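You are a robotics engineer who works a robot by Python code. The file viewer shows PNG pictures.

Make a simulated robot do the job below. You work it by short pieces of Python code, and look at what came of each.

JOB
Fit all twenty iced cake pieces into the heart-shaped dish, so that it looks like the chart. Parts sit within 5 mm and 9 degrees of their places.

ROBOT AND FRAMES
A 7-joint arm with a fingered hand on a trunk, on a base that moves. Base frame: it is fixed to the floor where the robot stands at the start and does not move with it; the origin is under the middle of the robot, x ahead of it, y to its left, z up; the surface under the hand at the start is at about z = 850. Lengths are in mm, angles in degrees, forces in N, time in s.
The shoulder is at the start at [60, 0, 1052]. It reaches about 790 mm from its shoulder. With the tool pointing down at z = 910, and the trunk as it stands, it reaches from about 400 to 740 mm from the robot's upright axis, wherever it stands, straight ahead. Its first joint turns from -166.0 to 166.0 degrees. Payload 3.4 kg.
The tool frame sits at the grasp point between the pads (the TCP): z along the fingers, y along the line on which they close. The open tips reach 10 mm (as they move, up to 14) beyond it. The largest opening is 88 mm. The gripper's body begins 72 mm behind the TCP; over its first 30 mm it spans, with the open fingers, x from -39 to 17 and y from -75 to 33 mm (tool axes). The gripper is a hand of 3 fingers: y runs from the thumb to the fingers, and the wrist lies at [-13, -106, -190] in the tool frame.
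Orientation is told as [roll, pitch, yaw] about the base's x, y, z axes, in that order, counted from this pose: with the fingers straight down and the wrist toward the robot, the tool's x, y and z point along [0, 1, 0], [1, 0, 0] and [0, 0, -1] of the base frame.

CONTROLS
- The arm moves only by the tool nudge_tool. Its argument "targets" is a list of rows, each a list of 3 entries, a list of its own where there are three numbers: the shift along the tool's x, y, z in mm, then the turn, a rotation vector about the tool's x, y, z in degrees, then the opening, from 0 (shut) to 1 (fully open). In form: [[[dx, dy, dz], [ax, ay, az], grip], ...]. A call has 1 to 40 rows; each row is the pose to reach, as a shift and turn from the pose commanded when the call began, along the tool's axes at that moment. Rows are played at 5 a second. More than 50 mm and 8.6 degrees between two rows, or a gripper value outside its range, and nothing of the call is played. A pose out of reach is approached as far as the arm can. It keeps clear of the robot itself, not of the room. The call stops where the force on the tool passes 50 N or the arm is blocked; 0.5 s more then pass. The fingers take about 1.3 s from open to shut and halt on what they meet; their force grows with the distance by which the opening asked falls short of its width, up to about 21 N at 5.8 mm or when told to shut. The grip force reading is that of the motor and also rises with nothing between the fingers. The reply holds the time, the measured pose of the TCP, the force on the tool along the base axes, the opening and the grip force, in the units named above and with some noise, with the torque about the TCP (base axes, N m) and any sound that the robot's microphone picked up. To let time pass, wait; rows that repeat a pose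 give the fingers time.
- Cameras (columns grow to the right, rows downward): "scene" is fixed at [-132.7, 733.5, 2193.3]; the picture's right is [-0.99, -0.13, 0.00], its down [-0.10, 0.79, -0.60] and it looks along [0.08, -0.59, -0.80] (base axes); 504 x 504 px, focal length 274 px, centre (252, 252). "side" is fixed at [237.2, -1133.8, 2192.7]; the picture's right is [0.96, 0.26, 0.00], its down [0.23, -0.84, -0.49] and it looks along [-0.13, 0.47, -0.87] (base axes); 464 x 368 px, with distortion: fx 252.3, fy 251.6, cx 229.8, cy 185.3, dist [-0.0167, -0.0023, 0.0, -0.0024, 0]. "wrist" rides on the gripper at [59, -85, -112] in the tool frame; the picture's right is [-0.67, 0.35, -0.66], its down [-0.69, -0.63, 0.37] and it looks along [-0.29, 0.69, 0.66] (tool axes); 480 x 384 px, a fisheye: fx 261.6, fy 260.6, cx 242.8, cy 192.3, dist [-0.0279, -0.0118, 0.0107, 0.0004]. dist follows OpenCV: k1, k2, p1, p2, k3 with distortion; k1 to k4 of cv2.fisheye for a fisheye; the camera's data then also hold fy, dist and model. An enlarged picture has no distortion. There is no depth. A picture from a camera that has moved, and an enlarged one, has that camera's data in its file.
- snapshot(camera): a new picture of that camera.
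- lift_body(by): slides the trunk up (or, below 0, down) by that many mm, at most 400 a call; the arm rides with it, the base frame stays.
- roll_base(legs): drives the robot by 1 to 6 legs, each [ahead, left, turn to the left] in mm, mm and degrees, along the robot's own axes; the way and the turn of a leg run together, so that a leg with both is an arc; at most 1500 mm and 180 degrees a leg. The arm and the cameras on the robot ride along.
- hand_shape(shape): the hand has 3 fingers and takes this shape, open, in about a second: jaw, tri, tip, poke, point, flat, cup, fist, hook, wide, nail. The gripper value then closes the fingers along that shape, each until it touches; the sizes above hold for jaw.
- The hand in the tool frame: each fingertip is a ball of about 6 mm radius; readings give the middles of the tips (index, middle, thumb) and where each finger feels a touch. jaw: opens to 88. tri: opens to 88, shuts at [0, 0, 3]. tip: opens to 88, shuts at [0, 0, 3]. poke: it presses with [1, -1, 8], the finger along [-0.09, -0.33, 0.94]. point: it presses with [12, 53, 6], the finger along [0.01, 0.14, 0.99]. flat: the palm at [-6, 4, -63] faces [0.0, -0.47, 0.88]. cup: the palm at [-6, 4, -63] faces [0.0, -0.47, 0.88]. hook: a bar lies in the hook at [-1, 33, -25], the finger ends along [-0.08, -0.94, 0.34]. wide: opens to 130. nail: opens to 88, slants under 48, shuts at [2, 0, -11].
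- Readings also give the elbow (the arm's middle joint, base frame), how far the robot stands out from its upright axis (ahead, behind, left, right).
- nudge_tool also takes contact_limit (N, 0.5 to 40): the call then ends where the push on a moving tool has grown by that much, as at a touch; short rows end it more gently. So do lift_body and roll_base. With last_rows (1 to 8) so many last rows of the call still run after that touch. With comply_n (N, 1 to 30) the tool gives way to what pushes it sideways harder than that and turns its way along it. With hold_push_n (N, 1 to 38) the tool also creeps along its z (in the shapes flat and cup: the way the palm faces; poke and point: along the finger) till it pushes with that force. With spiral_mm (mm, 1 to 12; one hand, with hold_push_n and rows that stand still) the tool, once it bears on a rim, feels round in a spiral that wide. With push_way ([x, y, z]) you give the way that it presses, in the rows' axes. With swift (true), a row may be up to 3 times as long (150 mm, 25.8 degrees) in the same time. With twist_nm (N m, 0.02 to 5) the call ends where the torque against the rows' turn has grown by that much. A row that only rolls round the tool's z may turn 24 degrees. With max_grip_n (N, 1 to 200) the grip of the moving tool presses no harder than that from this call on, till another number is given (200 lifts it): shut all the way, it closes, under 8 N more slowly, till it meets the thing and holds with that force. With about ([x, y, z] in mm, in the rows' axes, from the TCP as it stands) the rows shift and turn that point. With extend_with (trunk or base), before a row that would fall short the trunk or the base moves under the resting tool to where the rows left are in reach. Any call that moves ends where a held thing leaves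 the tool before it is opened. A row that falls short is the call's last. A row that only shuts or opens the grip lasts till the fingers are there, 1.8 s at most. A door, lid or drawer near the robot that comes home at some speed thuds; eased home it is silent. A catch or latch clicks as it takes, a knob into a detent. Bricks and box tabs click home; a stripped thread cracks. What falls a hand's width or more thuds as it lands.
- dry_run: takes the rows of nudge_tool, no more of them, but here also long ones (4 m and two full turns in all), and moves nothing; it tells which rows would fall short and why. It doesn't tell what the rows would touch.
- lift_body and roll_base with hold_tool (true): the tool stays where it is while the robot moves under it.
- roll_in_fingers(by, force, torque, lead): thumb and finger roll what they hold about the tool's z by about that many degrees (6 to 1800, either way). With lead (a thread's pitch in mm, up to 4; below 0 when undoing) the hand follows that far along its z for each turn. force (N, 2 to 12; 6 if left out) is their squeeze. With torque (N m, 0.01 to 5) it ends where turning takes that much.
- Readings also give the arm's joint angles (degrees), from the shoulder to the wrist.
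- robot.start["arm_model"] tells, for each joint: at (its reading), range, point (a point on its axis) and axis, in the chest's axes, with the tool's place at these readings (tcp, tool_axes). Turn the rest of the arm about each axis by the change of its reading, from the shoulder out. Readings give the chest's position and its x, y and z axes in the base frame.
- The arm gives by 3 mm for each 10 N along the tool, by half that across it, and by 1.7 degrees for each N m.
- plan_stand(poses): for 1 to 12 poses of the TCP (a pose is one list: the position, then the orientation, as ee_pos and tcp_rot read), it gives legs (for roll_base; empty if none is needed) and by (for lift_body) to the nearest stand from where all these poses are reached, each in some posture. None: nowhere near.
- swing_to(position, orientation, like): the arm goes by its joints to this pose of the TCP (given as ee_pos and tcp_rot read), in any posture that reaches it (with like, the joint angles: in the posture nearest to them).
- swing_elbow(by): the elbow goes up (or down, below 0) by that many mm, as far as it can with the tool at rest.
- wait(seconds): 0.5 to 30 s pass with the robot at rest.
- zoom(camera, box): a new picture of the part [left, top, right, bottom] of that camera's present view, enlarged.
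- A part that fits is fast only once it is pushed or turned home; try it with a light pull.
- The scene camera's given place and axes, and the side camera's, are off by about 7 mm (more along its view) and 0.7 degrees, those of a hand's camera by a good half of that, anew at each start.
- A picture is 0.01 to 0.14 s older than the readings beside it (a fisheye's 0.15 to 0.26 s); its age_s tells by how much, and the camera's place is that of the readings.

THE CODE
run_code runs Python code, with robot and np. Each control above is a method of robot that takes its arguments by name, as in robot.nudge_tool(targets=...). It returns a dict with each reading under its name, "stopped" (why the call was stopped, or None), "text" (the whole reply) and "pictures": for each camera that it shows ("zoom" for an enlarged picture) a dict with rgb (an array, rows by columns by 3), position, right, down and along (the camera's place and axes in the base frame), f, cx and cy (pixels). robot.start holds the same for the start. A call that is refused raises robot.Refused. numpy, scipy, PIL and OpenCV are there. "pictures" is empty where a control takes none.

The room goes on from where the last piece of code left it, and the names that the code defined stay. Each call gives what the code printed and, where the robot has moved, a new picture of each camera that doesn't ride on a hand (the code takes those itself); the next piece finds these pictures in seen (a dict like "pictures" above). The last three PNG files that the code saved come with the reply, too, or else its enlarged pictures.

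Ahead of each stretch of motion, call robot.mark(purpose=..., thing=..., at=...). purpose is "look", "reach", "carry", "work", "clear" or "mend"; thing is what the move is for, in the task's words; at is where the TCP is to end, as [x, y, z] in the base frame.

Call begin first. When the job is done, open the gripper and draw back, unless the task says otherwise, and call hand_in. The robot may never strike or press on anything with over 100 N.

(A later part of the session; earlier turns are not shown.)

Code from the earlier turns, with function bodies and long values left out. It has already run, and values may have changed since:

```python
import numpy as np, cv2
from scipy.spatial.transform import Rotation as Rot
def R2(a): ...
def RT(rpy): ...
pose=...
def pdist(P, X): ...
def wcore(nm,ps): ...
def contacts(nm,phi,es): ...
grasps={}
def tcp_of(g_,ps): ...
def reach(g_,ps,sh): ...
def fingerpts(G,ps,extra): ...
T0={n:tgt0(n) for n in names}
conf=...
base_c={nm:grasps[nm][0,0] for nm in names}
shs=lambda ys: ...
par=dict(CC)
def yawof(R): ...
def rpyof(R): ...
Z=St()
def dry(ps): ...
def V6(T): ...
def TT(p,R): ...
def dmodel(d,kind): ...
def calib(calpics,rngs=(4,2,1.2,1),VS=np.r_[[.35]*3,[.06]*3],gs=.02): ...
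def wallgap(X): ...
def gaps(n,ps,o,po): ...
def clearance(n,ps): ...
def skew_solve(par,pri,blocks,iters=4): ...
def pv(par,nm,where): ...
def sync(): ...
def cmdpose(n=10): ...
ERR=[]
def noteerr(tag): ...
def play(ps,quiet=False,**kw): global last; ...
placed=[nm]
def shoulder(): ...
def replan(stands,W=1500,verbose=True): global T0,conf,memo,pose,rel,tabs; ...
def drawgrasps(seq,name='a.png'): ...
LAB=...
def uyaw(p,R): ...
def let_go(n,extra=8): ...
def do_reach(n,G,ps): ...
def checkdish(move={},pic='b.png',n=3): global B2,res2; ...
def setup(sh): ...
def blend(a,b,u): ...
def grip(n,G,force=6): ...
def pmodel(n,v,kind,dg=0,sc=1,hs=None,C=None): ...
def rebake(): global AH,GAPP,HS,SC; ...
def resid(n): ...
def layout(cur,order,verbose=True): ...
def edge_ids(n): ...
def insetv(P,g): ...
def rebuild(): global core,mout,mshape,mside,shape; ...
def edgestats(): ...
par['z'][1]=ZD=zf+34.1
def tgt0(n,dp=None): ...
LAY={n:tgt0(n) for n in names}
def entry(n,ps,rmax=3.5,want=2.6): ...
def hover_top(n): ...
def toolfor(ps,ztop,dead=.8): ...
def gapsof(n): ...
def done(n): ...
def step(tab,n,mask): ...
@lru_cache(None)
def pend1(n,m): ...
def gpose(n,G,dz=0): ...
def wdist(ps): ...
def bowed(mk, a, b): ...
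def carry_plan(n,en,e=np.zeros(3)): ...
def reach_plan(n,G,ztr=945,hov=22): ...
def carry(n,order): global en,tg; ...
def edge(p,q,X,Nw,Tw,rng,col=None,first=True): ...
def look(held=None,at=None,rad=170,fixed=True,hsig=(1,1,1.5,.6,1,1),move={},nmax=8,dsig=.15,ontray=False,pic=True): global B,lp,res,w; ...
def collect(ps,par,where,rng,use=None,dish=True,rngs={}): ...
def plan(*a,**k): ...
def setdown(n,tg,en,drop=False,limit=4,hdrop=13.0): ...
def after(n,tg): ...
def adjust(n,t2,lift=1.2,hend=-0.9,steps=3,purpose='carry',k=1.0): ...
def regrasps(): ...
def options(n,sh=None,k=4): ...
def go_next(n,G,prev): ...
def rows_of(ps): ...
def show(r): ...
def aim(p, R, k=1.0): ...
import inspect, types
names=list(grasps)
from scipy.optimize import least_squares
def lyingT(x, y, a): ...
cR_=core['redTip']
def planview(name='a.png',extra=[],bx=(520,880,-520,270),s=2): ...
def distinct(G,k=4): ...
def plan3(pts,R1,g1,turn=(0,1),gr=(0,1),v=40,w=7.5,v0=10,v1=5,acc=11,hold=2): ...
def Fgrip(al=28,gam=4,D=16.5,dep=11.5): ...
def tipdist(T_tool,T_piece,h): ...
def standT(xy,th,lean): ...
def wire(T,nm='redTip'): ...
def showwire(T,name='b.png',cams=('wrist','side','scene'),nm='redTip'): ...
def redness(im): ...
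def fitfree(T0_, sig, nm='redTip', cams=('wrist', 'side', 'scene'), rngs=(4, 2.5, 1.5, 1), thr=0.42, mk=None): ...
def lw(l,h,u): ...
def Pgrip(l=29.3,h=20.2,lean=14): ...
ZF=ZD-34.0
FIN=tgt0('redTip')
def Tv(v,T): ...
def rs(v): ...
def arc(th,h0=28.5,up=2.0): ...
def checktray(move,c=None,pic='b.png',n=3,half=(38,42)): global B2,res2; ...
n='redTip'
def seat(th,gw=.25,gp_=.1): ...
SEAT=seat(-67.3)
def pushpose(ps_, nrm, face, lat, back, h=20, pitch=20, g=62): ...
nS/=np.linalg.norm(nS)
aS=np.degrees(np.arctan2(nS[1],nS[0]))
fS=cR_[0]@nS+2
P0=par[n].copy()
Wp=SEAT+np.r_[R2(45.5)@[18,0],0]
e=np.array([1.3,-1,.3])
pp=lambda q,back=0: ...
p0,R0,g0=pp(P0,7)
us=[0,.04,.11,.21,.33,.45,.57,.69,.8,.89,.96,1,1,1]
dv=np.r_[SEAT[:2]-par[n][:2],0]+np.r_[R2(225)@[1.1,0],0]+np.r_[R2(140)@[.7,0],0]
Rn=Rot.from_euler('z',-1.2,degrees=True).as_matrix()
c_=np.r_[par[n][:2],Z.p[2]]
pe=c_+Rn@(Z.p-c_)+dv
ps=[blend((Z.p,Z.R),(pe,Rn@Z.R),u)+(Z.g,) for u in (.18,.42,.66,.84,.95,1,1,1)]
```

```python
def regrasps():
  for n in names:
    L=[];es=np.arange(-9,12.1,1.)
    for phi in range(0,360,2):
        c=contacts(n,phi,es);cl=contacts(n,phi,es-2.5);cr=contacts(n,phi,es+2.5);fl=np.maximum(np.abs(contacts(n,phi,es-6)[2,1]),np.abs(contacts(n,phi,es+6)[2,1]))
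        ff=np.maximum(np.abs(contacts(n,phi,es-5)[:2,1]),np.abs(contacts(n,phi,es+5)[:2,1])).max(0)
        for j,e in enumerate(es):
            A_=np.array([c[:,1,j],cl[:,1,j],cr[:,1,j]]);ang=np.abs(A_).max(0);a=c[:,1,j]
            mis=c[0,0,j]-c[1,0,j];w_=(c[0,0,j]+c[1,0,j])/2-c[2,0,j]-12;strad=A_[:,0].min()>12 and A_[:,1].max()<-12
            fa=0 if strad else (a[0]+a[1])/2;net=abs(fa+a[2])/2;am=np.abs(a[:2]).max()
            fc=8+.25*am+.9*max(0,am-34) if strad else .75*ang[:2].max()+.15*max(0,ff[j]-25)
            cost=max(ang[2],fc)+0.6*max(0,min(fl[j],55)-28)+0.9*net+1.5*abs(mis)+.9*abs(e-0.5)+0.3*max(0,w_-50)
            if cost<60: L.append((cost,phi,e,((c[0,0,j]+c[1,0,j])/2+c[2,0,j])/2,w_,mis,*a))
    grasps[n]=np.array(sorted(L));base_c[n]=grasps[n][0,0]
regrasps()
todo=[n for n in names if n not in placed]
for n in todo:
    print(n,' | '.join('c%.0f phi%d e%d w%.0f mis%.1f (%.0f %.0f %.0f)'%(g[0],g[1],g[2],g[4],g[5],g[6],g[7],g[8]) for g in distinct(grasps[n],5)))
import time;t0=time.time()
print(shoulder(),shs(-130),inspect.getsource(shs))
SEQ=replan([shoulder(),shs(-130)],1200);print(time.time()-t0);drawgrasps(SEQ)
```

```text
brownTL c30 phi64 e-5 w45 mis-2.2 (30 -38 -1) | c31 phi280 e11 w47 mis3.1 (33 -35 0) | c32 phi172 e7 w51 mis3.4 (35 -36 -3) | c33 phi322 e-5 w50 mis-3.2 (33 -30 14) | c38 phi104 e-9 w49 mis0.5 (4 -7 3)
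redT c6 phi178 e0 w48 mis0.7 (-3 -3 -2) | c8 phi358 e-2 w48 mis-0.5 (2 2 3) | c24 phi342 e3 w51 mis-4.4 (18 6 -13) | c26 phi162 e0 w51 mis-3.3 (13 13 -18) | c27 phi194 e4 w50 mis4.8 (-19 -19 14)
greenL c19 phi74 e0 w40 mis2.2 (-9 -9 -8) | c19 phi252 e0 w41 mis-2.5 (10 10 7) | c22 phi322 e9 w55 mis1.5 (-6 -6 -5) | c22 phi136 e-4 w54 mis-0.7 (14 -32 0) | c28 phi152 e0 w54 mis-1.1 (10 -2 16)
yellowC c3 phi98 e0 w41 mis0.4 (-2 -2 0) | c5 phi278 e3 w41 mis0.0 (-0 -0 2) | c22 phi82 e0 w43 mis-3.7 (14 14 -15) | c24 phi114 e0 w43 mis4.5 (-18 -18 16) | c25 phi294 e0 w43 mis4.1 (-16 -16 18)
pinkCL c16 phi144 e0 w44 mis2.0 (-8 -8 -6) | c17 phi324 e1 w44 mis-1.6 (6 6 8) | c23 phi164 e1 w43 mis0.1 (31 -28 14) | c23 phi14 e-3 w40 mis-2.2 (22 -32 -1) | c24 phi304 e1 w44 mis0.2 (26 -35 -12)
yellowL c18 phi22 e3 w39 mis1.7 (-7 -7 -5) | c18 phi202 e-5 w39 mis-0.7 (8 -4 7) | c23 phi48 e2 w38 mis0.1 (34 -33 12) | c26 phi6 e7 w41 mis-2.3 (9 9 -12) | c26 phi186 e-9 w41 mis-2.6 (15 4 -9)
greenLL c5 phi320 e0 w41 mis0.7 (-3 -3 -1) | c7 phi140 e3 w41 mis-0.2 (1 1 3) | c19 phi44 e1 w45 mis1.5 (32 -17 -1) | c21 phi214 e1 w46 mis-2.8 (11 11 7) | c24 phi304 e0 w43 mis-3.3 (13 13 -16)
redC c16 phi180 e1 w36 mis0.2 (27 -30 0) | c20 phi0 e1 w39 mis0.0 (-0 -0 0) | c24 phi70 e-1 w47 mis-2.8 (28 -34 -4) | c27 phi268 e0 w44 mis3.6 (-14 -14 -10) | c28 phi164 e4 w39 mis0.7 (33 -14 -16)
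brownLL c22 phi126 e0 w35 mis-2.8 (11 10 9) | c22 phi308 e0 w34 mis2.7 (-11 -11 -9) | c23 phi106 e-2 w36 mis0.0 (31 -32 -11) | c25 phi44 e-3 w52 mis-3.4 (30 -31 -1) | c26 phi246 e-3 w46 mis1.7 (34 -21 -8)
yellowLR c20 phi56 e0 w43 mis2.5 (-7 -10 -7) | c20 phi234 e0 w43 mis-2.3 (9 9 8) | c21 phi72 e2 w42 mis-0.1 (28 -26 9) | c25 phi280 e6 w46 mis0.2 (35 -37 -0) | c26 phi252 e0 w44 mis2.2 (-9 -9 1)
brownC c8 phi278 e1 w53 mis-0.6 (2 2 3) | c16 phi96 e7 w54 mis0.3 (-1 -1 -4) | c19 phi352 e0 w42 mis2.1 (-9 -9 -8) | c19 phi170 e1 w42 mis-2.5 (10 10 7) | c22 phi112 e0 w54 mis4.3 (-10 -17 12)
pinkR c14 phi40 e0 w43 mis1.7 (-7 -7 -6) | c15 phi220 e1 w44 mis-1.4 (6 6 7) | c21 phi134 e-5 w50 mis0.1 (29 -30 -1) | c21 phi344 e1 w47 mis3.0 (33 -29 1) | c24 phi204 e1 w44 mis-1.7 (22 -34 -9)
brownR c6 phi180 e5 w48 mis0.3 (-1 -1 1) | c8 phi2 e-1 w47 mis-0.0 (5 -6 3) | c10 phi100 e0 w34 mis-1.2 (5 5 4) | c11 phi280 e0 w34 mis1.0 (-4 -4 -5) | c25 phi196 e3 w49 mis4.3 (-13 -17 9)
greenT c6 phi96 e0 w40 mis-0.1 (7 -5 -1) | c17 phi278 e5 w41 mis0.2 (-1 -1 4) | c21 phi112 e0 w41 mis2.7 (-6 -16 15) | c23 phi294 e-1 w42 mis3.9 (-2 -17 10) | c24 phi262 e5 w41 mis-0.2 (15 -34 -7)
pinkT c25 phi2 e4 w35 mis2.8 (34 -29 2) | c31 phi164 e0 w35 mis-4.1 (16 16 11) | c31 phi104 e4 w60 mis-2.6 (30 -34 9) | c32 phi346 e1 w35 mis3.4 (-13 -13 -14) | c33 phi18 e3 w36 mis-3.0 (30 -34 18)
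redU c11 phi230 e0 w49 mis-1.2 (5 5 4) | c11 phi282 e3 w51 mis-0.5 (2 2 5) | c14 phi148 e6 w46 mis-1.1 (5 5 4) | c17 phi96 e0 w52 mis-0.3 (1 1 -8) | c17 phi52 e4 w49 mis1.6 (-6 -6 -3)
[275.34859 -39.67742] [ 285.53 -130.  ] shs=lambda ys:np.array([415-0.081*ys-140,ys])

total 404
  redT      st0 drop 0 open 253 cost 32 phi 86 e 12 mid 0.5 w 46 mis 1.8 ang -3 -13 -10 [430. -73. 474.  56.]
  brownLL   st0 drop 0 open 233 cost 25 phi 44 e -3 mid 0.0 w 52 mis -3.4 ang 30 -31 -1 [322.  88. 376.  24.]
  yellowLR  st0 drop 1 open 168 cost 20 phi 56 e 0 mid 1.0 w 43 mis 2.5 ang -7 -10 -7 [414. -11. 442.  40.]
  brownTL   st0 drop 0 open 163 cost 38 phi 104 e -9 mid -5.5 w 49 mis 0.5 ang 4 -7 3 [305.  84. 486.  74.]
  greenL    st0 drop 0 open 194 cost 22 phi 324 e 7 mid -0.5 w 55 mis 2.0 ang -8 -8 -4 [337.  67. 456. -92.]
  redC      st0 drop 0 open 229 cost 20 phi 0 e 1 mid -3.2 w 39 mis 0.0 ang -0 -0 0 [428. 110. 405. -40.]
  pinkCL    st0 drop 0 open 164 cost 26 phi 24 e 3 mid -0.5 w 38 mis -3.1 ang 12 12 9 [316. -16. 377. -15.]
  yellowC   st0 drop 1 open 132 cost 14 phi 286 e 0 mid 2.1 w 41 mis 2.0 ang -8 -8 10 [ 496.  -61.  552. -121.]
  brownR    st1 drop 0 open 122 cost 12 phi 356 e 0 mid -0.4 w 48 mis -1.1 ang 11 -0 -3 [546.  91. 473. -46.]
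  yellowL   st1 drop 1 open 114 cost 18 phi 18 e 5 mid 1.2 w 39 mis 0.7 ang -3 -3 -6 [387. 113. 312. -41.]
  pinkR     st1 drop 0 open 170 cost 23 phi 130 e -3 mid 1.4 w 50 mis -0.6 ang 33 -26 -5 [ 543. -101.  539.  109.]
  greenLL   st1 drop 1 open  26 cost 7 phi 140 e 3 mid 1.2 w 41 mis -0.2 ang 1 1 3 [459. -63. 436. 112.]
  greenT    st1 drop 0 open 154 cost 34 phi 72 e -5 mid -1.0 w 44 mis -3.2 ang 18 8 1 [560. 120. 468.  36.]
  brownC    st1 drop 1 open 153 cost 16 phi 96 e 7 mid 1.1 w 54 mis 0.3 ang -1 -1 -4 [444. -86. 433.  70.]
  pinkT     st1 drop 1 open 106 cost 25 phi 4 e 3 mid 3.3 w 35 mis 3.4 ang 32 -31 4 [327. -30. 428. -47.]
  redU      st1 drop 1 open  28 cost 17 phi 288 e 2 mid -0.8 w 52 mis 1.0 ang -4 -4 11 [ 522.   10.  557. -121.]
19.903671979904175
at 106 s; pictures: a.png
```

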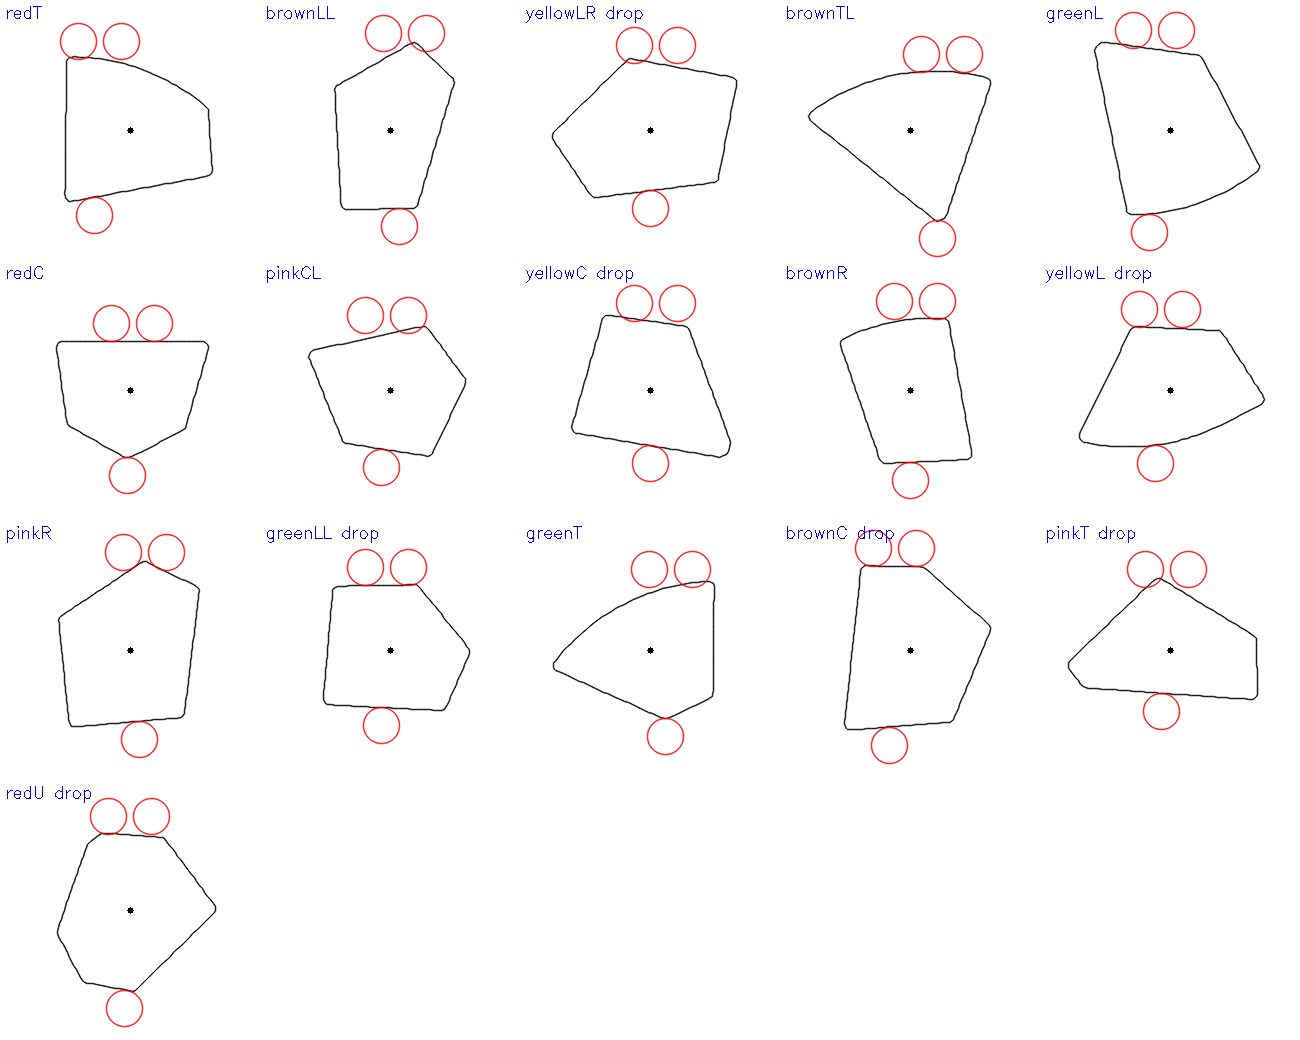

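```python
for n in todo:
    print(n)
    for g in distinct(grasps[n],6):
        if g[0]>base_c[n]+14: break
        print('   c%.0f phi%d e%d w%.0f mis%.1f (%.0f %.0f %.0f)'%(g[0],g[1],g[2],g[4],g[5],g[6],g[7],g[8]),*[np.r_[reach(g,par[n],s)+reach(g,LAY[n],s)].round().astype(int) for s in (shoulder(),shs(-130),shs(60))])
def yawrange(xy,z=890):
    out=[]
    for sg in (1,-1):
        y0=yawof(Z.R);a0=np.degrees(np.arctan2(*(np.array(xy)-shoulder())[::-1]));ys=np.arange(0,216,9)*sg+a0
        ps=[(np.r_[Z.p[:2],950],Z.R,.5),(np.r_[xy,950],RT([0,0,a0]),.5)]+[(np.r_[xy,z],RT([0,0,y]),.5) for y in ys]
        t=robot.dry_run(targets=rows_of(ps))['text'].split('\n')[0];out.append(t[:230])
    return a0,out
for xy in ((600,100),(720,60),(690,-260),(680,-370)): print(xy,*yawrange(xy),sep='\n  ')
```

```text
] [ 524 -155  449   97] [ 390 -138  574  113]
   c28 phi152 e0 w54 mis-1.1 (10 -2 16) [ 439 -134  527  120] [ 509 -141  472  112] [ 370 -124  594  128]
   c33 phi268 e0 w42 mis1.5 (-6 -6 23) [ 283   -4  542 -144] [ 339  -18  515 -153] [ 241   17  582 -134]
yellowC
   c3 phi98 e0 w41 mis0.4 (-2 -2 0) [635 128 490  74] [649 120 427  66] [628 137 566  81]
   c5 phi278 e3 w41 mis0.0 (-0 -0 2) [ 511  -70  567 -128] [ 552  -78  532 -137] [ 476  -59  614 -119]
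pinkCL
   c16 phi144 e0 w44 mis2.0 (-8 -8 -6) [470 119 533 118] [489 108 471 111] [464 131 607 125]
   c17 phi324 e1 w44 mis-1.6 (6 6 8) [390 -88 449 -85] [445 -98 420 -97] [341 -74 493 -74]
   c23 phi164 e1 w43 mis0.1 (31 -28 14) [496 136 560 136] [519 126 500 128] [484 148 630 142]
   c23 phi14 e-3 w40 mis-2.2 (22 -32 -1) [319 -28 380 -27] [364 -42 341 -40] [289 -10 437 -15]
   c24 phi304 e1 w44 mis0.2 (26 -35 -12) [ 426 -108  485 -105] [ 481 -117  456 -116] [376 -95 529 -95]
   c24 phi206 e0 w39 mis2.7 (-11 -11 -10) [522 170 585 170] [556 161 535 162] [ 495 -179  646  177]
yellowL
   c18 phi22 e3 w39 mis1.7 (-7 -7 -5) [388 130 343 -21] [394 117 307 -36] [400 145 399  -7]
   c18 phi202 e-5 w39 mis-0.7 (8 -4 7) [277 -83 549 165] [330 -97 501 156] [240 -61 609 173]
   c23 phi48 e2 w38 mis0.1 (34 -33 12) [414 151 345  14] [428 138 297   0] [415 165 411  25]
   c26 phi6 e7 w41 mis-2.3 (9 9 -12) [364 118 356 -42] [365 103 327 -57] [382 133 405 -28]
   c26 phi186 e-9 w41 mis-2.6 (15 4 -9) [301 -99 542 151] [ 355 -112  490  143] [262 -80 605 159]
greenLL
   c5 phi320 e0 w41 mis0.7 (-3 -3 -1) [579 143 421 -86] [600 134 388 -98] [566 153 470 -75]
   c7 phi140 e3 w41 mis-0.2 (1 1 3) [414 -53 504 119] [459 -63 436 112] [379 -39 582 126]
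   c19 phi44 e1 w45 mis1.5 (32 -17 -1) [ 566 -147  358   17] [ 607 -155  301    5] [ 529 -138  431   27]
redC
   c16 phi180 e1 w36 mis0.2 (27 -30 0) [ 385 -100  593  152] [ 414 -113  532  145] [370 -85 665 158]
   c20 phi0 e1 w39 mis0.0 (-0 -0 0) [428 110 405 -40] [409  98 362 -52] [462 123 464 -29]
   c24 phi70 e-1 w47 mis-2.8 (28 -34 -4) [494 167 432  48] [495 156 367  39] [506 179 510  55]
   c27 phi268 e0 w44 mis3.6 (-14 -14 -10) [ 291    8  556 -134] [ 294  -11  514 -143] [ 313   27  609 -126]
   c28 phi164 e4 w39 mis0.7 (33 -14 -16) [ 415 -115  578  139] [ 443 -127  514  132] [ 402 -101  653  145]
   c28 phi86 e1 w45 mis-3.0 (12 12 12) [495 180 456  65] [501 169 388  57] [ 501 -169  535   72]
brownLL
   c22 phi126 e0 w35 mis-2.8 (11 10 9) [424 156 507 111] [398 144 434 104] [466 168 590 117]
   c22 phi308 e0 w34 mis2.7 (-11 -11 -9) [235 -37 447 -92] [ 241  -61  407 -104] [261 -13 502 -82]
   c23 phi106 e-2 w36 mis0.0 (31 -32 -11) [410 141 475  92] [378 128 401  85] [459 152 558  98]
   c25 phi44 e-3 w52 mis-3.4 (30 -31 -1) [322  88 376  24] [279  73 311  14] [385 101 455  33]
   c26 phi246 e-3 w46 mis1.7 (34 -21 -8) [ 327 -109  543 -149] [ 342 -125  494 -158] [ 334  -91  604 -141]
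   c32 phi28 e-1 w55 mis2.9 (32 -28 -17) [292  72 365   4] [251  54 305  -8] [354  86 440  13]
yellowLR
   c20 phi56 e0 w43 mis2.5 (-7 -10 -7) [414 -11 442  40] [458 -21 370  33] [379   3 525  47]
   c20 phi234 e0 w43 mis-2.3 (9 9 8) [ 624  169  607 -157] [ 664  162  550 -164] [ 587  178  674 -150]
   c21 phi72 e2 w42 mis-0.1 (28 -26 9) [417   9 464  58] [456  -2 390  51] [389  23 549  64]
   c25 phi280 e6 w46 mis0.2 (35 -37 -0) [ 603 -152  547 -116] [ 653 -159  497 -124] [ 555 -143  608 -108]
   c26 phi252 e0 w44 mis2.2 (-9 -9 1) [ 623 -176  587 -141] [ 667  177  534 -149] [ 581 -167  651 -134]
   c29 phi212 e-6 w47 mis-0.4 (31 -32 -14) [ 615  150  619 -176] [651 142 558 178] [ 584  159  689 -169]
brownC
   c8 phi278 e1 w53 mis-0.6 (2 2 3) [ 537  130  571 -123] [ 525  120  527 -132] [ 561  140  626 -115]
   c16 phi96 e7 w54 mis0.3 (-1 -1 -4) [420 -74 503  77] [444 -86 433  70] [411 -60 584  83]
   c19 phi352 e0 w42 mis2.1 (-9 -9 -8) [ 563 -169  447  -46] [ 572 -178  400  -57] [ 565 -159  507  -36]
   c19 phi170 e1 w42 mis-2.5 (10 10 7) [368  19 623 145] [365   4 558 139] [390  34 697 151]
pinkR
   c14 phi40 e0 w43 mis1.7 (-7 -7 -6) [ 650 -173  465   20] [656 179 398  12] [ 652 -164  543   27]
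   c15 phi220 e1 w44 mis-1.4 (6 6 7) [ 449   14  660 -168] [ 447    2  601 -175] [ 465   27  729 -162]
   c21 phi134 e-5 w50 mis0.1 (29 -30 -1) [514 -87 619 118] [534 -97 547 112] [504 -75 701 123]
   c21 phi344 e1 w47 mis3.0 (33 -29 1) [631 140 480 -48] [624 132 429 -58] [648 149 545 -40]
   c24 phi204 e1 w44 mis-1.7 (22 -34 -9) [443  -6 666 178] [448 -17 604 172] [ 454    7  737 -176]
   c27 phi118 e0 w53 mis0.9 (33 -14 -17) [ 548 -103  589  103] [ 568 -112  516   98] [536 -92 672 108]
brownR
   c6 phi180 e5 w48 mis0.3 (-1 -1 1) [548 -98 715 155] [ 556 -108  651  150] [551 -88 787 160]
   c8 phi2 e-1 w47 mis-0.0 (5 -6 3) [584 106 518 -30] [558  97 466 -39] [622 114 582 -22]
   c10 phi100 e0 w34 mis-1.2 (5 5 4) [ 651 -170  606   82] [ 645 -178  536   76] [ 666 -161  685   87]
   c11 phi280 e0 w34 mis1.0 (-4 -4 -5) [ 454   18  647 -118] [ 439    6  600 -125] [ 484   30  703 -111]
greenT
   c6 phi96 e0 w40 mis-0.1 (7 -5 -1) [547 150 564  70] [587 141 501  63] [512 160 637  76]
   c17 phi278 e5 w41 mis0.2 (-1 -1 4) [ 366  -42  647 -127] [ 424  -52  608 -135] [ 314  -27  695 -119]
pinkT
   c25 phi2 e4 w35 mis2.8 (34 -29 2) [300 -16 471 -39] [329 -33 431 -50] [292   4 526 -29]
   c31 phi164 e0 w35 mis-4.1 (16 16 11) [496 154 640 136] [509 143 580 129] [496 166 709 142]
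   c31 phi104 e4 w60 mis-2.6 (30 -34 9) [417 103 539  80] [417  91 475  72] [435 117 614  86]
   c32 phi346 e1 w35 mis3.4 (-13 -13 -14) [307 -37 488 -58] [343 -53 450 -68] [291 -18 539 -48]
   c33 phi18 e3 w36 mis-3.0 (30 -34 18) [300   6 460 -20] [321 -12 414 -30] [302  26 519 -10]
   c35 phi186 e-3 w38 mis1.5 (-6 -6 1) [508 171 663 154] [528 161 607 148] [ 498 -178  729  161]
redU
   c11 phi230 e0 w49 mis-1.2 (5 5 4) [ 506  -50  674 -165] [ 554  -59  622 -172] [ 464  -39  734 -159]
   c11 phi282 e3 w51 mis-0.5 (2 2 5) [ 487   12  610 -119] [ 520    3  568 -127] [ 462   24  663 -111]
   c14 phi148 e6 w46 mis-1.1 (5 5 4) [ 651 -133  638  126] [ 698 -140  572  120] [ 604 -125  714  131]
   c17 phi96 e0 w52 mis-0.3 (1 1 -8) [ 692 -178  553   76] [730 175 485  69] [ 656 -170  631   82]
   c17 phi52 e4 w49 mis1.6 (-6 -6 -3) [676 144 485  27] [704 137 424  18] [651 153 558  34]
   c22 phi120 e-3 w51 mis-0.3 (33 -23 4) [ 678 -158  600   99] [ 722 -165  532   93] [ 636 -150  678  105]
(600, 100)
  23.279219243144283
  ['every row is in reach', 'every row is in reach']
(720, 60)
  12.635100824945832
  ['would fall short: row 25, 26 (row 25: joint 6, 7 at its end (1 is at the shoulder); short by 1.0 mm and 10.0 degrees; another posture of the arm reaches the last pose; with extend_with the robot looks for a place from which the ro', 'would fall short: row 24, 25, 26 (row 24: joint 6, 7 at its end (1 is at the shoulder); short by 2.0 mm and 5.0 degrees; another posture of the arm reaches the last pose; with extend_with the robot looks for a place from which the']
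(690, -260)
  -27.983679017254982
  ['would fall short: row 22, 23, 24, 25, 26 (row 22: joint 6 at its end (1 is at the shoulder); short by 2.0 mm and 10.0 degrees; another posture of the arm reaches the last pose; with extend_with the robot looks for a place from whi', 'would fall short: row 23, 24, 25, 26 (row 23: joint 6, 7 at its end (1 is at the shoulder); short by 3.0 mm and 9.0 degrees; another posture of the arm reaches the last pose; with extend_with the robot looks for a place from which']
(680, -370)
  -39.22524060936731
  ['would fall short: row 16, 17, 18, 19, 20, 21, 22, 23, 24, 25, 26 (row 16: the arm is stretched; short by 1.0 mm and 10.0 degrees; no clear posture reaches the last pose from here; it does with the base 71.0 mm ahead and -71.0 to t', 'would fall short: row 17, 18, 19, 20, 21, 22, 23, 24, 25, 26 (row 17: the arm is stretched; short by 1.0 mm and 4.0 degrees; no clear posture reaches the last pose from here; it does with the base 71.0 mm ahead and -71.0 to the le']
at 106 s; pictures: scene, side
```

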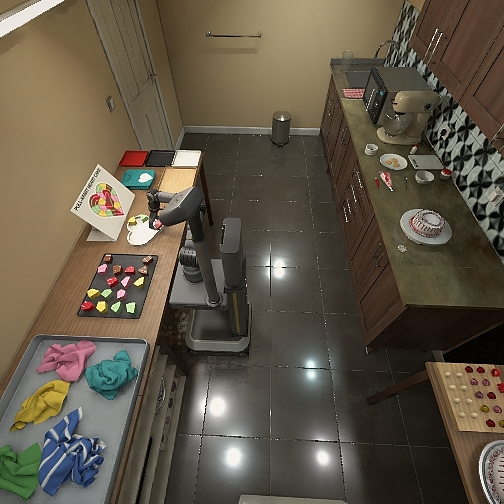

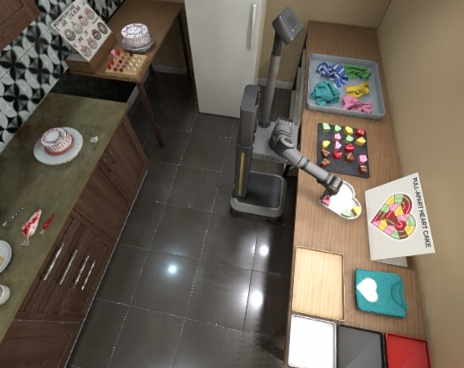

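```python
def setup(sh):
    tab={}
    for n in names:
        G=grasps[n];d1,a1=reach(G,pose[n],sh);d2,a2=reach(G,T0[n],sh)
        c=G[:,0]+0.25*np.maximum(0,d1-545)+0.4*np.maximum(0,d2-540)+0.1*np.maximum(0,abs(a1)-115)+0.14*np.maximum(0,abs(a2)-115)+0.01*(abs(a1)+abs(a2))+.04*np.maximum(0,abs(a2-a1-45)-130)
        ok=(d1<566)&(d2<560)&(abs(a1)<160)&(abs(a2)<152)&(d1>258)&(d2>258);best={}
        for i in np.where(ok)[0]:
            k=(int(conf[n][0][i]),int(conf[n][1][i]))
            if k not in best or c[i]<best[k][0]: best[k]=(c[i],i)
        tab[n]=sorted((v[0],v[1],k[0],k[1]) for k,v in best.items())
    return tab
for sts in ([shoulder()],[shoulder(),shs(-130)],[shoulder(),shs(-190)]):
    S_=replan(sts,500,verbose=len(sts)==2)
    if len(sts)==2 and sts[1][1]==-130: SEQ=S_
drawgrasps(SEQ)
```

```text
total 381
total 318
  redT      st0 drop 0 open 253 cost 8 phi 358 e -2 mid 2.5 w 48 mis -0.5 ang 2 2 3 [ 556. -155.  456.  -49.]
  greenT    st0 drop 0 open 154 cost 8 phi 94 e 0 mid -2.9 w 41 mis -0.4 ang 7 -3 -3 [545. 148. 560.  68.]
  yellowL   st1 drop 0 open 234 cost 18 phi 22 e 3 mid 1.6 w 39 mis 1.7 ang -7 -7 -5 [394. 117. 307. -36.]
  brownTL   st1 drop 0 open 163 cost 38 phi 104 e -9 mid -5.5 w 49 mis 0.5 ang 4 -7 3 [280.  66. 430.  65.]
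  greenL    st1 drop 0 open 123 cost 22 phi 322 e 9 mid -0.8 w 55 mis 1.5 ang -6 -6 -5 [ 370.   50.  443. -105.]
  pinkCL    st1 drop 1 open 251 cost 16 phi 144 e 0 mid -0.8 w 44 mis 2.0 ang -8 -8 -6 [489. 108. 471. 111.]
  pinkR     st1 drop 0 open 214 cost 23 phi 130 e -3 mid 1.4 w 50 mis -0.6 ang 33 -26 -5 [ 543. -101.  539.  109.]
  greenLL   st1 drop 1 open 156 cost 7 phi 140 e 3 mid 1.2 w 41 mis -0.2 ang 1 1 3 [459. -63. 436. 112.]
  brownLL   st1 drop 0 open 200 cost 25 phi 44 e -3 mid 0.0 w 52 mis -3.4 ang 30 -31 -1 [279.  73. 311.  14.]
  yellowC   st1 drop 1 open 204 cost 5 phi 278 e 3 mid 2.3 w 41 mis 0.0 ang -0 -0 2 [ 552.  -78.  532. -137.]
  redC      st1 drop 1 open 135 cost 20 phi 0 e 1 mid -3.2 w 39 mis 0.0 ang -0 -0 0 [409.  98. 362. -52.]
  brownC    st1 drop 0 open 153 cost 8 phi 278 e 1 mid -1.3 w 53 mis -0.6 ang 2 2 3 [ 525.  120.  527. -132.]
  yellowLR  st1 drop 1 open  27 cost 20 phi 56 e 0 mid 1.0 w 43 mis 2.5 ang -7 -10 -7 [458. -21. 370.  33.]
  brownR    st1 drop 0 open 122 cost 9 phi 2 e 0 mid -0.5 w 47 mis -0.2 ang 6 -4 3 [557.  97. 466. -39.]
  pinkT     st1 drop 1 open 106 cost 25 phi 4 e 3 mid 3.3 w 35 mis 3.4 ang 32 -31 4 [327. -30. 428. -47.]
  redU      st1 drop 1 open  28 cost 13 phi 286 e 1 mid -0.9 w 52 mis 0.5 ang -2 -2 9 [ 521.    8.  560. -123.]
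total 322
  redT      st0 drop 0 open 253 cost 8 phi 358 e -2 mid 2.5 w 48 mis -0.5 ang 2 2 3 [ 556. -155.  456.  -49.]
  greenT    st0 drop 0 open 154 cost 8 phi 94 e 0 mid -2.9 w 41 mis -0.4 ang 7 -3 -3 [545. 148. 560.  68.]
  yellowL   st0 drop 0 open 234 cost 18 phi 22 e 3 mid 1.6 w 39 mis 1.7 ang -7 -7 -5 [388. 130. 343. -21.]
  brownTL   st0 drop 0 open 163 cost 38 phi 104 e -9 mid -5.5 w 49 mis 0.5 ang 4 -7 3 [305.  84. 486.  74.]
  greenL    st0 drop 0 open 123 cost 22 phi 322 e 9 mid -0.8 w 55 mis 1.5 ang -6 -6 -5 [332.  64. 462. -94.]
  pinkCL    st0 drop 1 open 251 cost 17 phi 324 e 1 mid 0.8 w 44 mis -1.6 ang 6 6 8 [390. -88. 449. -85.]
  yellowC   st0 drop 1 open 204 cost 8 phi 282 e 1 mid 2.2 w 41 mis 1.0 ang -4 -4 6 [ 503.  -65.  559. -125.]
  greenLL   st1 drop 1 open 156 cost 7 phi 140 e 3 mid 1.2 w 41 mis -0.2 ang 1 1 3 [497. -69. 398. 105.]
  brownLL   st1 drop 0 open 200 cost 25 phi 44 e -3 mid 0.0 w 52 mis -3.4 ang 30 -31 -1 [266.  60. 277.   4.]
  brownR    st1 drop 0 open 122 cost 9 phi 2 e 0 mid -0.5 w 47 mis -0.2 ang 6 -4 3 [549.  90. 441. -46.]
  redC      st1 drop 1 open 135 cost 20 phi 0 e 1 mid -3.2 w 39 mis 0.0 ang -0 -0 0 [410.  89. 345. -61.]
  pinkR     st1 drop 0 open 214 cost 21 phi 134 e -5 mid 1.2 w 50 mis 0.1 ang 29 -30 -1 [ 557. -103.  504.  108.]
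  brownC    st1 drop 0 open 153 cost 8 phi 278 e 1 mid -1.3 w 53 mis -0.6 ang 2 2 3 [ 528.  114.  507. -138.]
  pinkT     st1 drop 1 open 106 cost 25 phi 4 e 3 mid 3.3 w 35 mis 3.4 ang 32 -31 4 [359. -39. 411. -55.]
  redU      st1 drop 1 open  28 cost 11 phi 284 e 2 mid -0.8 w 51 mis 0.0 ang -0 -0 7 [ 551.   -0.  544. -131.]
  yellowLR  st1 drop 1 open  27 cost 20 phi 56 e 0 mid 1.0 w 43 mis 2.5 ang -7 -10 -7 [496. -27. 329.  25.]
at 106 s; pictures: a.png
```

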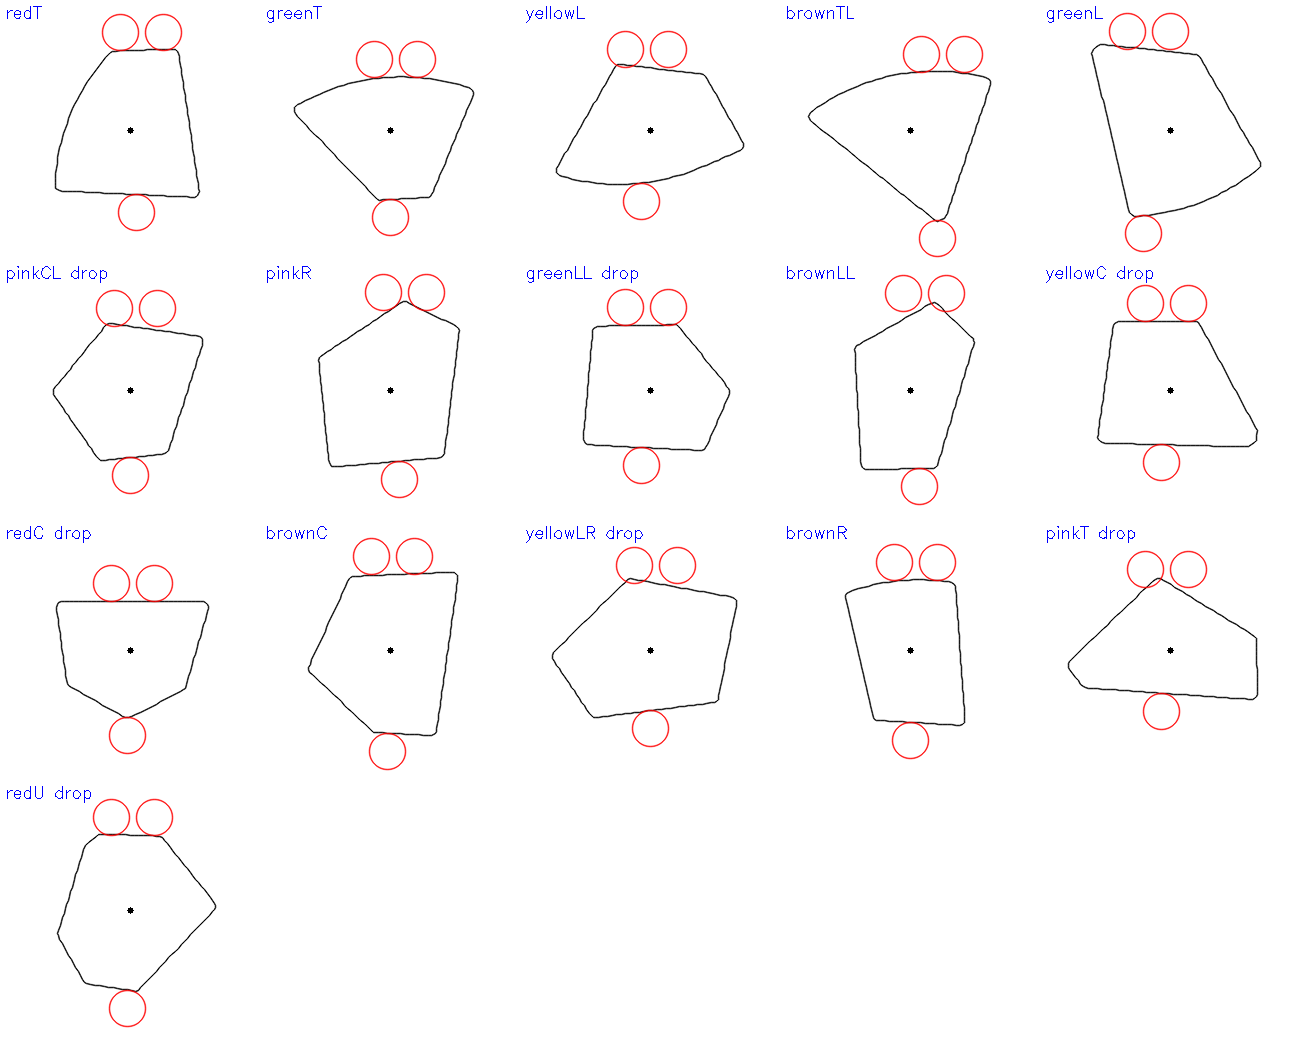

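```python
GS={s_[0]:s_[2] for s_ in S_};DRP={s_[0]:s_[3] for s_ in S_}
ORDER=['greenT','yellowL','redT','brownTL','greenL','pinkCL','yellowC']+[s_[0] for s_ in S_ if s_[1]==1]
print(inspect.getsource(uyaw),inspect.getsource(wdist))
DEP=4.3
def gpose(n,G,dz=0,ps_=None):
    t,x,y,psi=tcp_of(G,par[n] if ps_ is None else ps_);return np.r_[t[0]+.9*y[0],par['z'][0]-(2.9 if DRP[n] else DEP)+dz],RT([0,0,psi[0]])
def room(n,G,done_):
    F=fingerpts(G[None],par[n],(0,5,9))[0];a={o:pdist(wcore(o,par[o]),F).min()-8 for o in names if o!=n and o not in done_}
    F=fingerpts(G[None],LAY[n],(0,4,8))[0];b={o:pdist(wcore(o,par[o] if o in placed else LAY[o]),F).min()-8 for o in done_}
    return {k:round(float(v),1) for k,v in a.items() if v<6},{k:round(float(v),1) for k,v in b.items() if v<6}
def drycycle(n,G,pre=[]):
    def leg(a,b):
        dy=uyaw(b[0],b[1])-uyaw(a[0],a[1]);k=int(max(2,abs(dy)//25+1));return [(a[0]+(b[0]-a[0])*u,RT([0,0,yawof(a[1])+dy*u]),.5) for u in np.arange(1,k+1)/k]
    up=lambda q,h=50:(q[0]+[0,0,h],q[1],.5);A=gpose(n,G);B_=gpose(n,G,2,LAY[n])
    ps=[up((Z.p,Z.R))]+leg(up((Z.p,Z.R)),up(A))+[up(A,0),up(A,60)]+leg(up(A,60),up(B_,60))+[up(B_,0)]
    return robot.dry_run(targets=rows_of(ps))['text'].split('\n')[0][:200]
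dn=list(placed)
for n in ORDER[:7]:
    print(n,DRP[n],room(n,GS[n],dn),drycycle(n,GS[n]));dn.append(n)
```

```text
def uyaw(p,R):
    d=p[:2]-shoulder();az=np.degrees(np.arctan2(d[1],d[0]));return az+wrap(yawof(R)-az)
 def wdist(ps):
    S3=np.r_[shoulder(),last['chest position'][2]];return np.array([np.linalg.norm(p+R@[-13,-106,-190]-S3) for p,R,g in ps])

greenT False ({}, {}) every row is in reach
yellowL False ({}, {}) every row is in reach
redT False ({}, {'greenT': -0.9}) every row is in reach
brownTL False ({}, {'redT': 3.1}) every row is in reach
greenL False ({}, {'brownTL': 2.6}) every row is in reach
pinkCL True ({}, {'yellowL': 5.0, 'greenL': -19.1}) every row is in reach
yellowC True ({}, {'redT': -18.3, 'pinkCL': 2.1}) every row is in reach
at 106 s; pictures: scene, side
```

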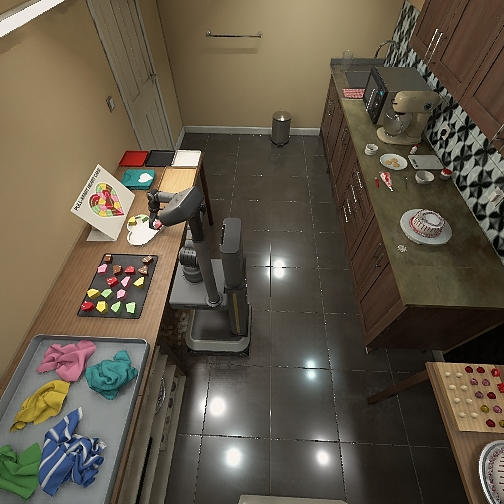

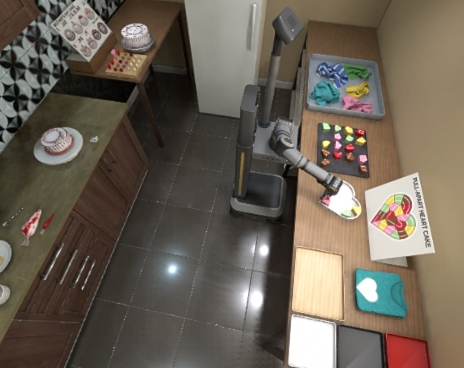

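```python
ORDER=['yellowL','redT','brownTL','greenT','greenL','pinkCL','yellowC']+ORDER[7:]
def mkg(n,phi,e):
    c=contacts(n,phi,np.array([float(e)]));return np.array([0,phi,e,((c[0,0,0]+c[1,0,0])/2+c[2,0,0])/2,(c[0,0,0]+c[1,0,0])/2-c[2,0,0]-12,c[0,0,0]-c[1,0,0],*c[:,1,0]])
def margins(n,G):
    out=[]
    for k in range(3):
        ds=np.arange(-12,12.1,.5);a=contacts(n,G[1],G[2]+ds)[k,1];a0=a[24];bad=np.abs(np.diff(a))>2.6
        l=[ds[i+1] for i in range(24) if bad[i]];r_=[ds[i] for i in range(24,48) if bad[i]];out.append((max(l) if l else -12,min(r_) if r_ else 12))
    return np.array(out).tolist()
for phi in (16,18,20):
    for e in (1,2,3): G=mkg('yellowL',phi,e);print(G.round(1),margins('yellowL',G))
n='yellowL';G=GS[n]=mkg(n,17,2.5)
hp,hR=gpose(n,G,22);hp=hp-[1.8,0,0];d_=np.r_[R2(49)@[1,0],0];a=np.r_[Z.p[:2]+7*d_[:2],950];b=np.r_[hp[:2],953]
ps=bowed(lambda m:plan([Z.p+6*d_+[0,0,7],a]+m+[b,hp],hR,(G[4]+10)/88,dyaw=uyaw(hp,hR)-uyaw(Z.p,Z.R),turn=(38,22),gr=(40,30),v0=7,v1=4,acc=11),a,b)
d=dry(ps[:-2]+[gpose(n,G)+(.5,)]);print(len(ps),d,[p_[0].round(0).tolist() for p_ in ps[:4]])
if 'every' in d:
    do_reach(n,G,ps);checkdish({'redTip':(1,1,2),'pinkTip':(.6,.6,1.2)});print(gapsof('redTip'),gapsof('pinkTip'))
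```

```text
[  0.   16.    1.    1.3  38.6   0.2  -0.9  -0.9 -10.7] [[-12.0, 5.5], [-7.0, 12.0], [-12.0, 12.0]]
[  0.   16.    2.    1.2  38.8   0.2  -0.9  -0.9 -10.7] [[-12.0, 4.5], [-8.0, 12.0], [-12.0, 12.0]]
[  0.   16.    3.    1.1  39.    0.2  -0.9  -0.9 -10.7] [[-12.0, 3.5], [-9.0, 12.0], [-12.0, 12.0]]
[ 0.  18.   1.   1.3 38.4  0.7 -2.9 -2.9 -9.5] [[-12.0, 4.5], [-8.0, 12.0], [-12.0, 12.0]]
[ 0.  18.   2.   1.3 38.6  0.7 -2.9 -2.9 -8.7] [[-12.0, 3.5], [-9.0, 12.0], [-12.0, 12.0]]
[ 0.  18.   3.   1.2 38.8  0.7 -2.9 -2.9 -8.7] [[-12.0, 2.5], [-10.0, 12.0], [-12.0, 12.0]]
[ 0.  20.   1.   1.4 38.2  1.2 -4.9 -4.9 -9.5] [[-12.0, 3.5], [-9.0, 12.0], [-12.0, 12.0]]
[ 0.  20.   2.   1.4 38.5  1.2 -4.9 -4.9 -7. ] [[-12.0, 2.5], [-10.0, 12.0], [-12.0, 12.0]]
[ 0.  20.   3.   1.4 38.7  1.2 -4.9 -4.9 -6.7] [[-12.0, 1.5], [-11.0, 12.0], [-12.0, 12.0]]
17 every row is in reach [[597.0, -359.0, 904.0], [598.0, -357.0, 928.0], [596.0, -330.0, 947.0], [593.0, -287.0, 951.0]]
{'time': 109.8, 'ee_pos': [568.5, 53.4, 904.8], 'wrist_force': [0.1, 0.7, 0.5], 'opening': 49.1, 'finger_force': 0.1, 'fingertips': [[5.0, 29.9, 3.6], [-9.2, 29.8, 3.3], [0.2, -31.0, 2.3]], 'joint angles': [66.2, 70.9, 88.1, 113.8, -35.7, 75.4, -86.0], 'elbow': [423.5, -239.6, 1137.0]} ['mean force: [-0.04, 0.27, -0.75]', 'trunk travel left (down, up): [-524.0, 66.0]']
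tool [568.96  52.21 908.04] [  0.39   0.06 128.75] -cmd [1.19 0.6  1.48] [ 0.39  0.06 -0.11] -ee [ 0.5 -1.2  3.2] -cam [0.2 0.2 3.6] sd [0.21 0.22 0.16] dish [-0.    0.02  0.01] 0/0 0/0 43/44
   yellowL [572.75  51.8  112.11] chg [-0.08  0.25  0.25] sd [0.12 0.13 0.33] 84/84 0/0 51/63
dish [-0.   -0.    0.01]
   pinkTip [ 614.22 -382.24  -67.9 ] chg [-0.08  0.01 -0.12] sd [0.19 0.17 0.51] 76 96% clear -0.57 off [-0.6  0.6 -1.1]
   redTip [ 605.18 -358.95  -67.45] chg [-0.26 -0.22 -0.31] sd [0.25 0.2  0.7 ] 61 86% clear -0.57 off [-1.  -1.1 -0.7]
{'pinkTip': -0.57, 'wall': 0.23} {'redTip': -0.57, 'wall': 1.0}
at 110 s; pictures: scene, side, a.png, b.png
```

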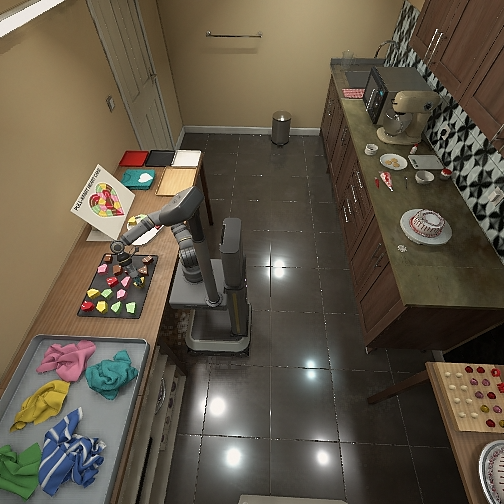

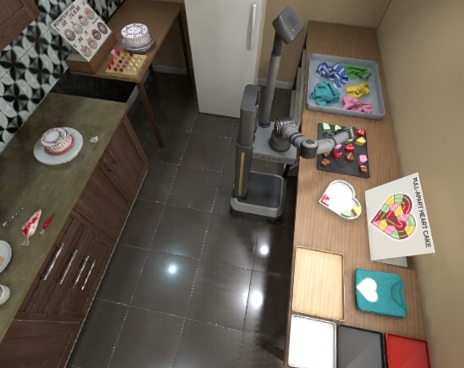

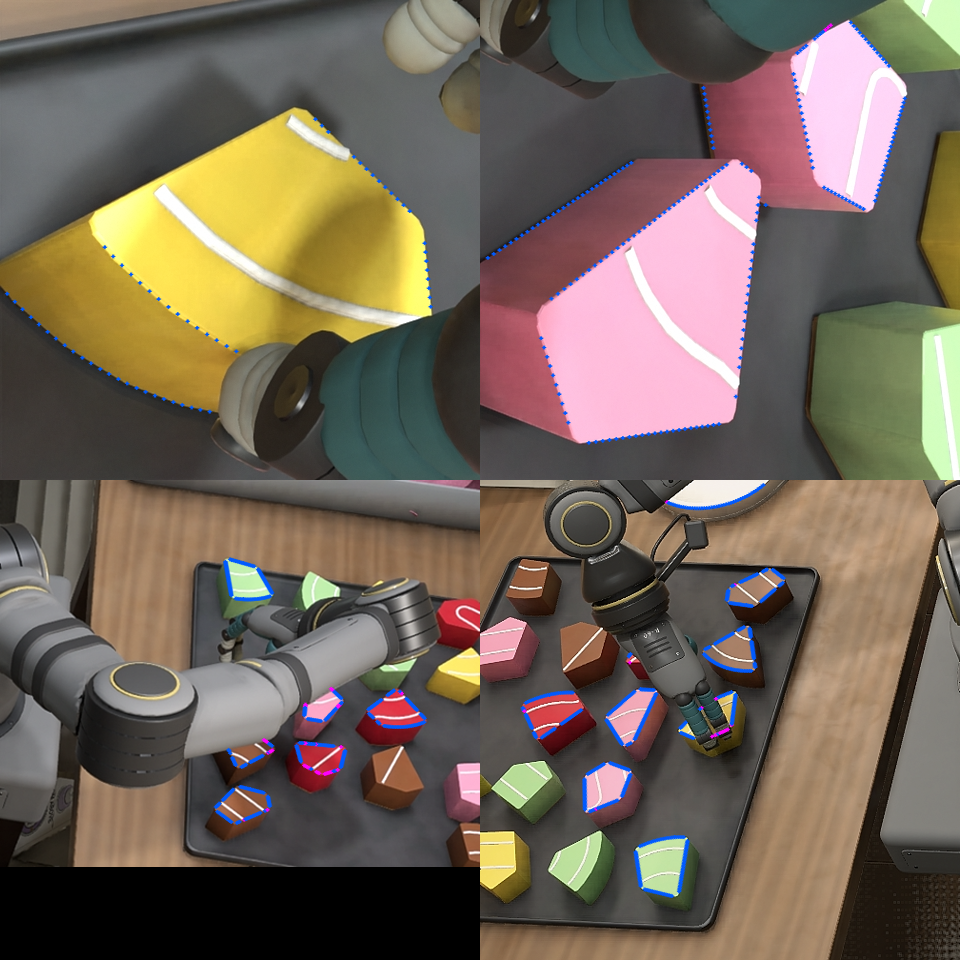

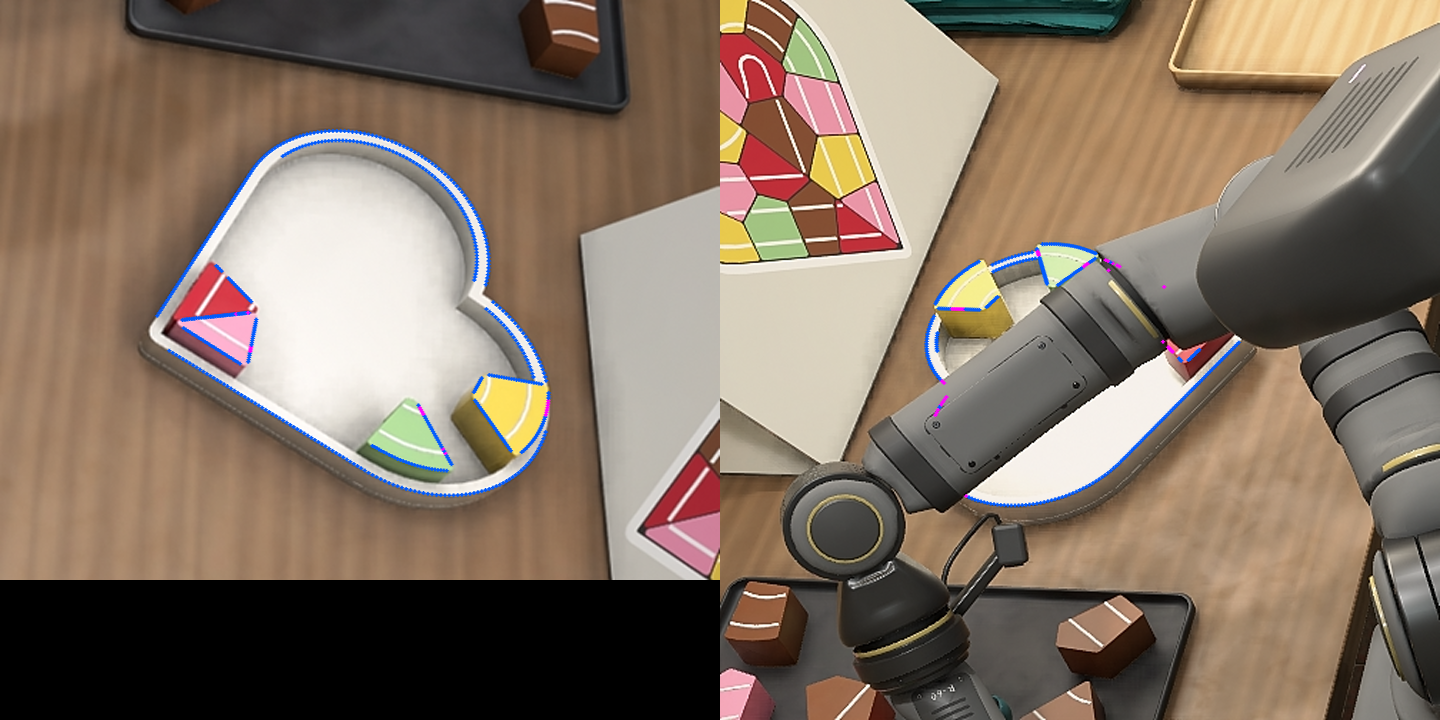

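```python
ERR[-1][3][2]=-0.3
print(grip(n,G))
```

```text
{'time': 112.9, 'ee_pos': [569.5, 51.9, 883.6], 'wrist_force': [0.2, 0.4, -0.6], 'opening': 34.5, 'finger_force': 6.2, 'fingertips': [[5.0, 21.4, 3.0], [-8.6, 21.3, 3.0], [-0.2, -25.0, 1.7]], 'joint angles': [65.4, 72.2, 84.8, 113.9, -37.8, 73.6, -87.6], 'elbow': [429.9, -242.7, 1128.9]} ['mean force: [-0.1, 0.31, 0.19]', 'touch: [[6.2, 18.0, 3.2], [-9.0, 18.7, 2.0], [1.8, -20.2, 1.3]]', 'trunk travel left (down, up): [-524.0, 66.0]']
tool [570.27  50.87 883.99] [  0.26   0.11 129.16] -cmd [ 2.18 -0.62 -0.59] [ 0.49  0.15 -0.02] -ee [ 0.8 -1.   0.4] -cam [-0.2 -1.3  0.3] sd [0.19 0.19 0.16] dish [0.01 0.02 0.  ] 0/0 0/0 36/36
   yellowL [573.04  50.87 111.92 889.29  -0.14  -0.04] chg [ 0.29 -0.93 -0.19  0.43 -0.14 -0.04] sd [0.12 0.17 0.33 0.15 0.34 0.38] 73/77 0/0 46/53
  err [ 2.18 -0.62 -0.59] in hand [-2.1 -1.8 -5.3] planned [-2.5 -1.2 -2.5] turn 0.2
True
at 113 s; pictures: scene, side, a.png
```

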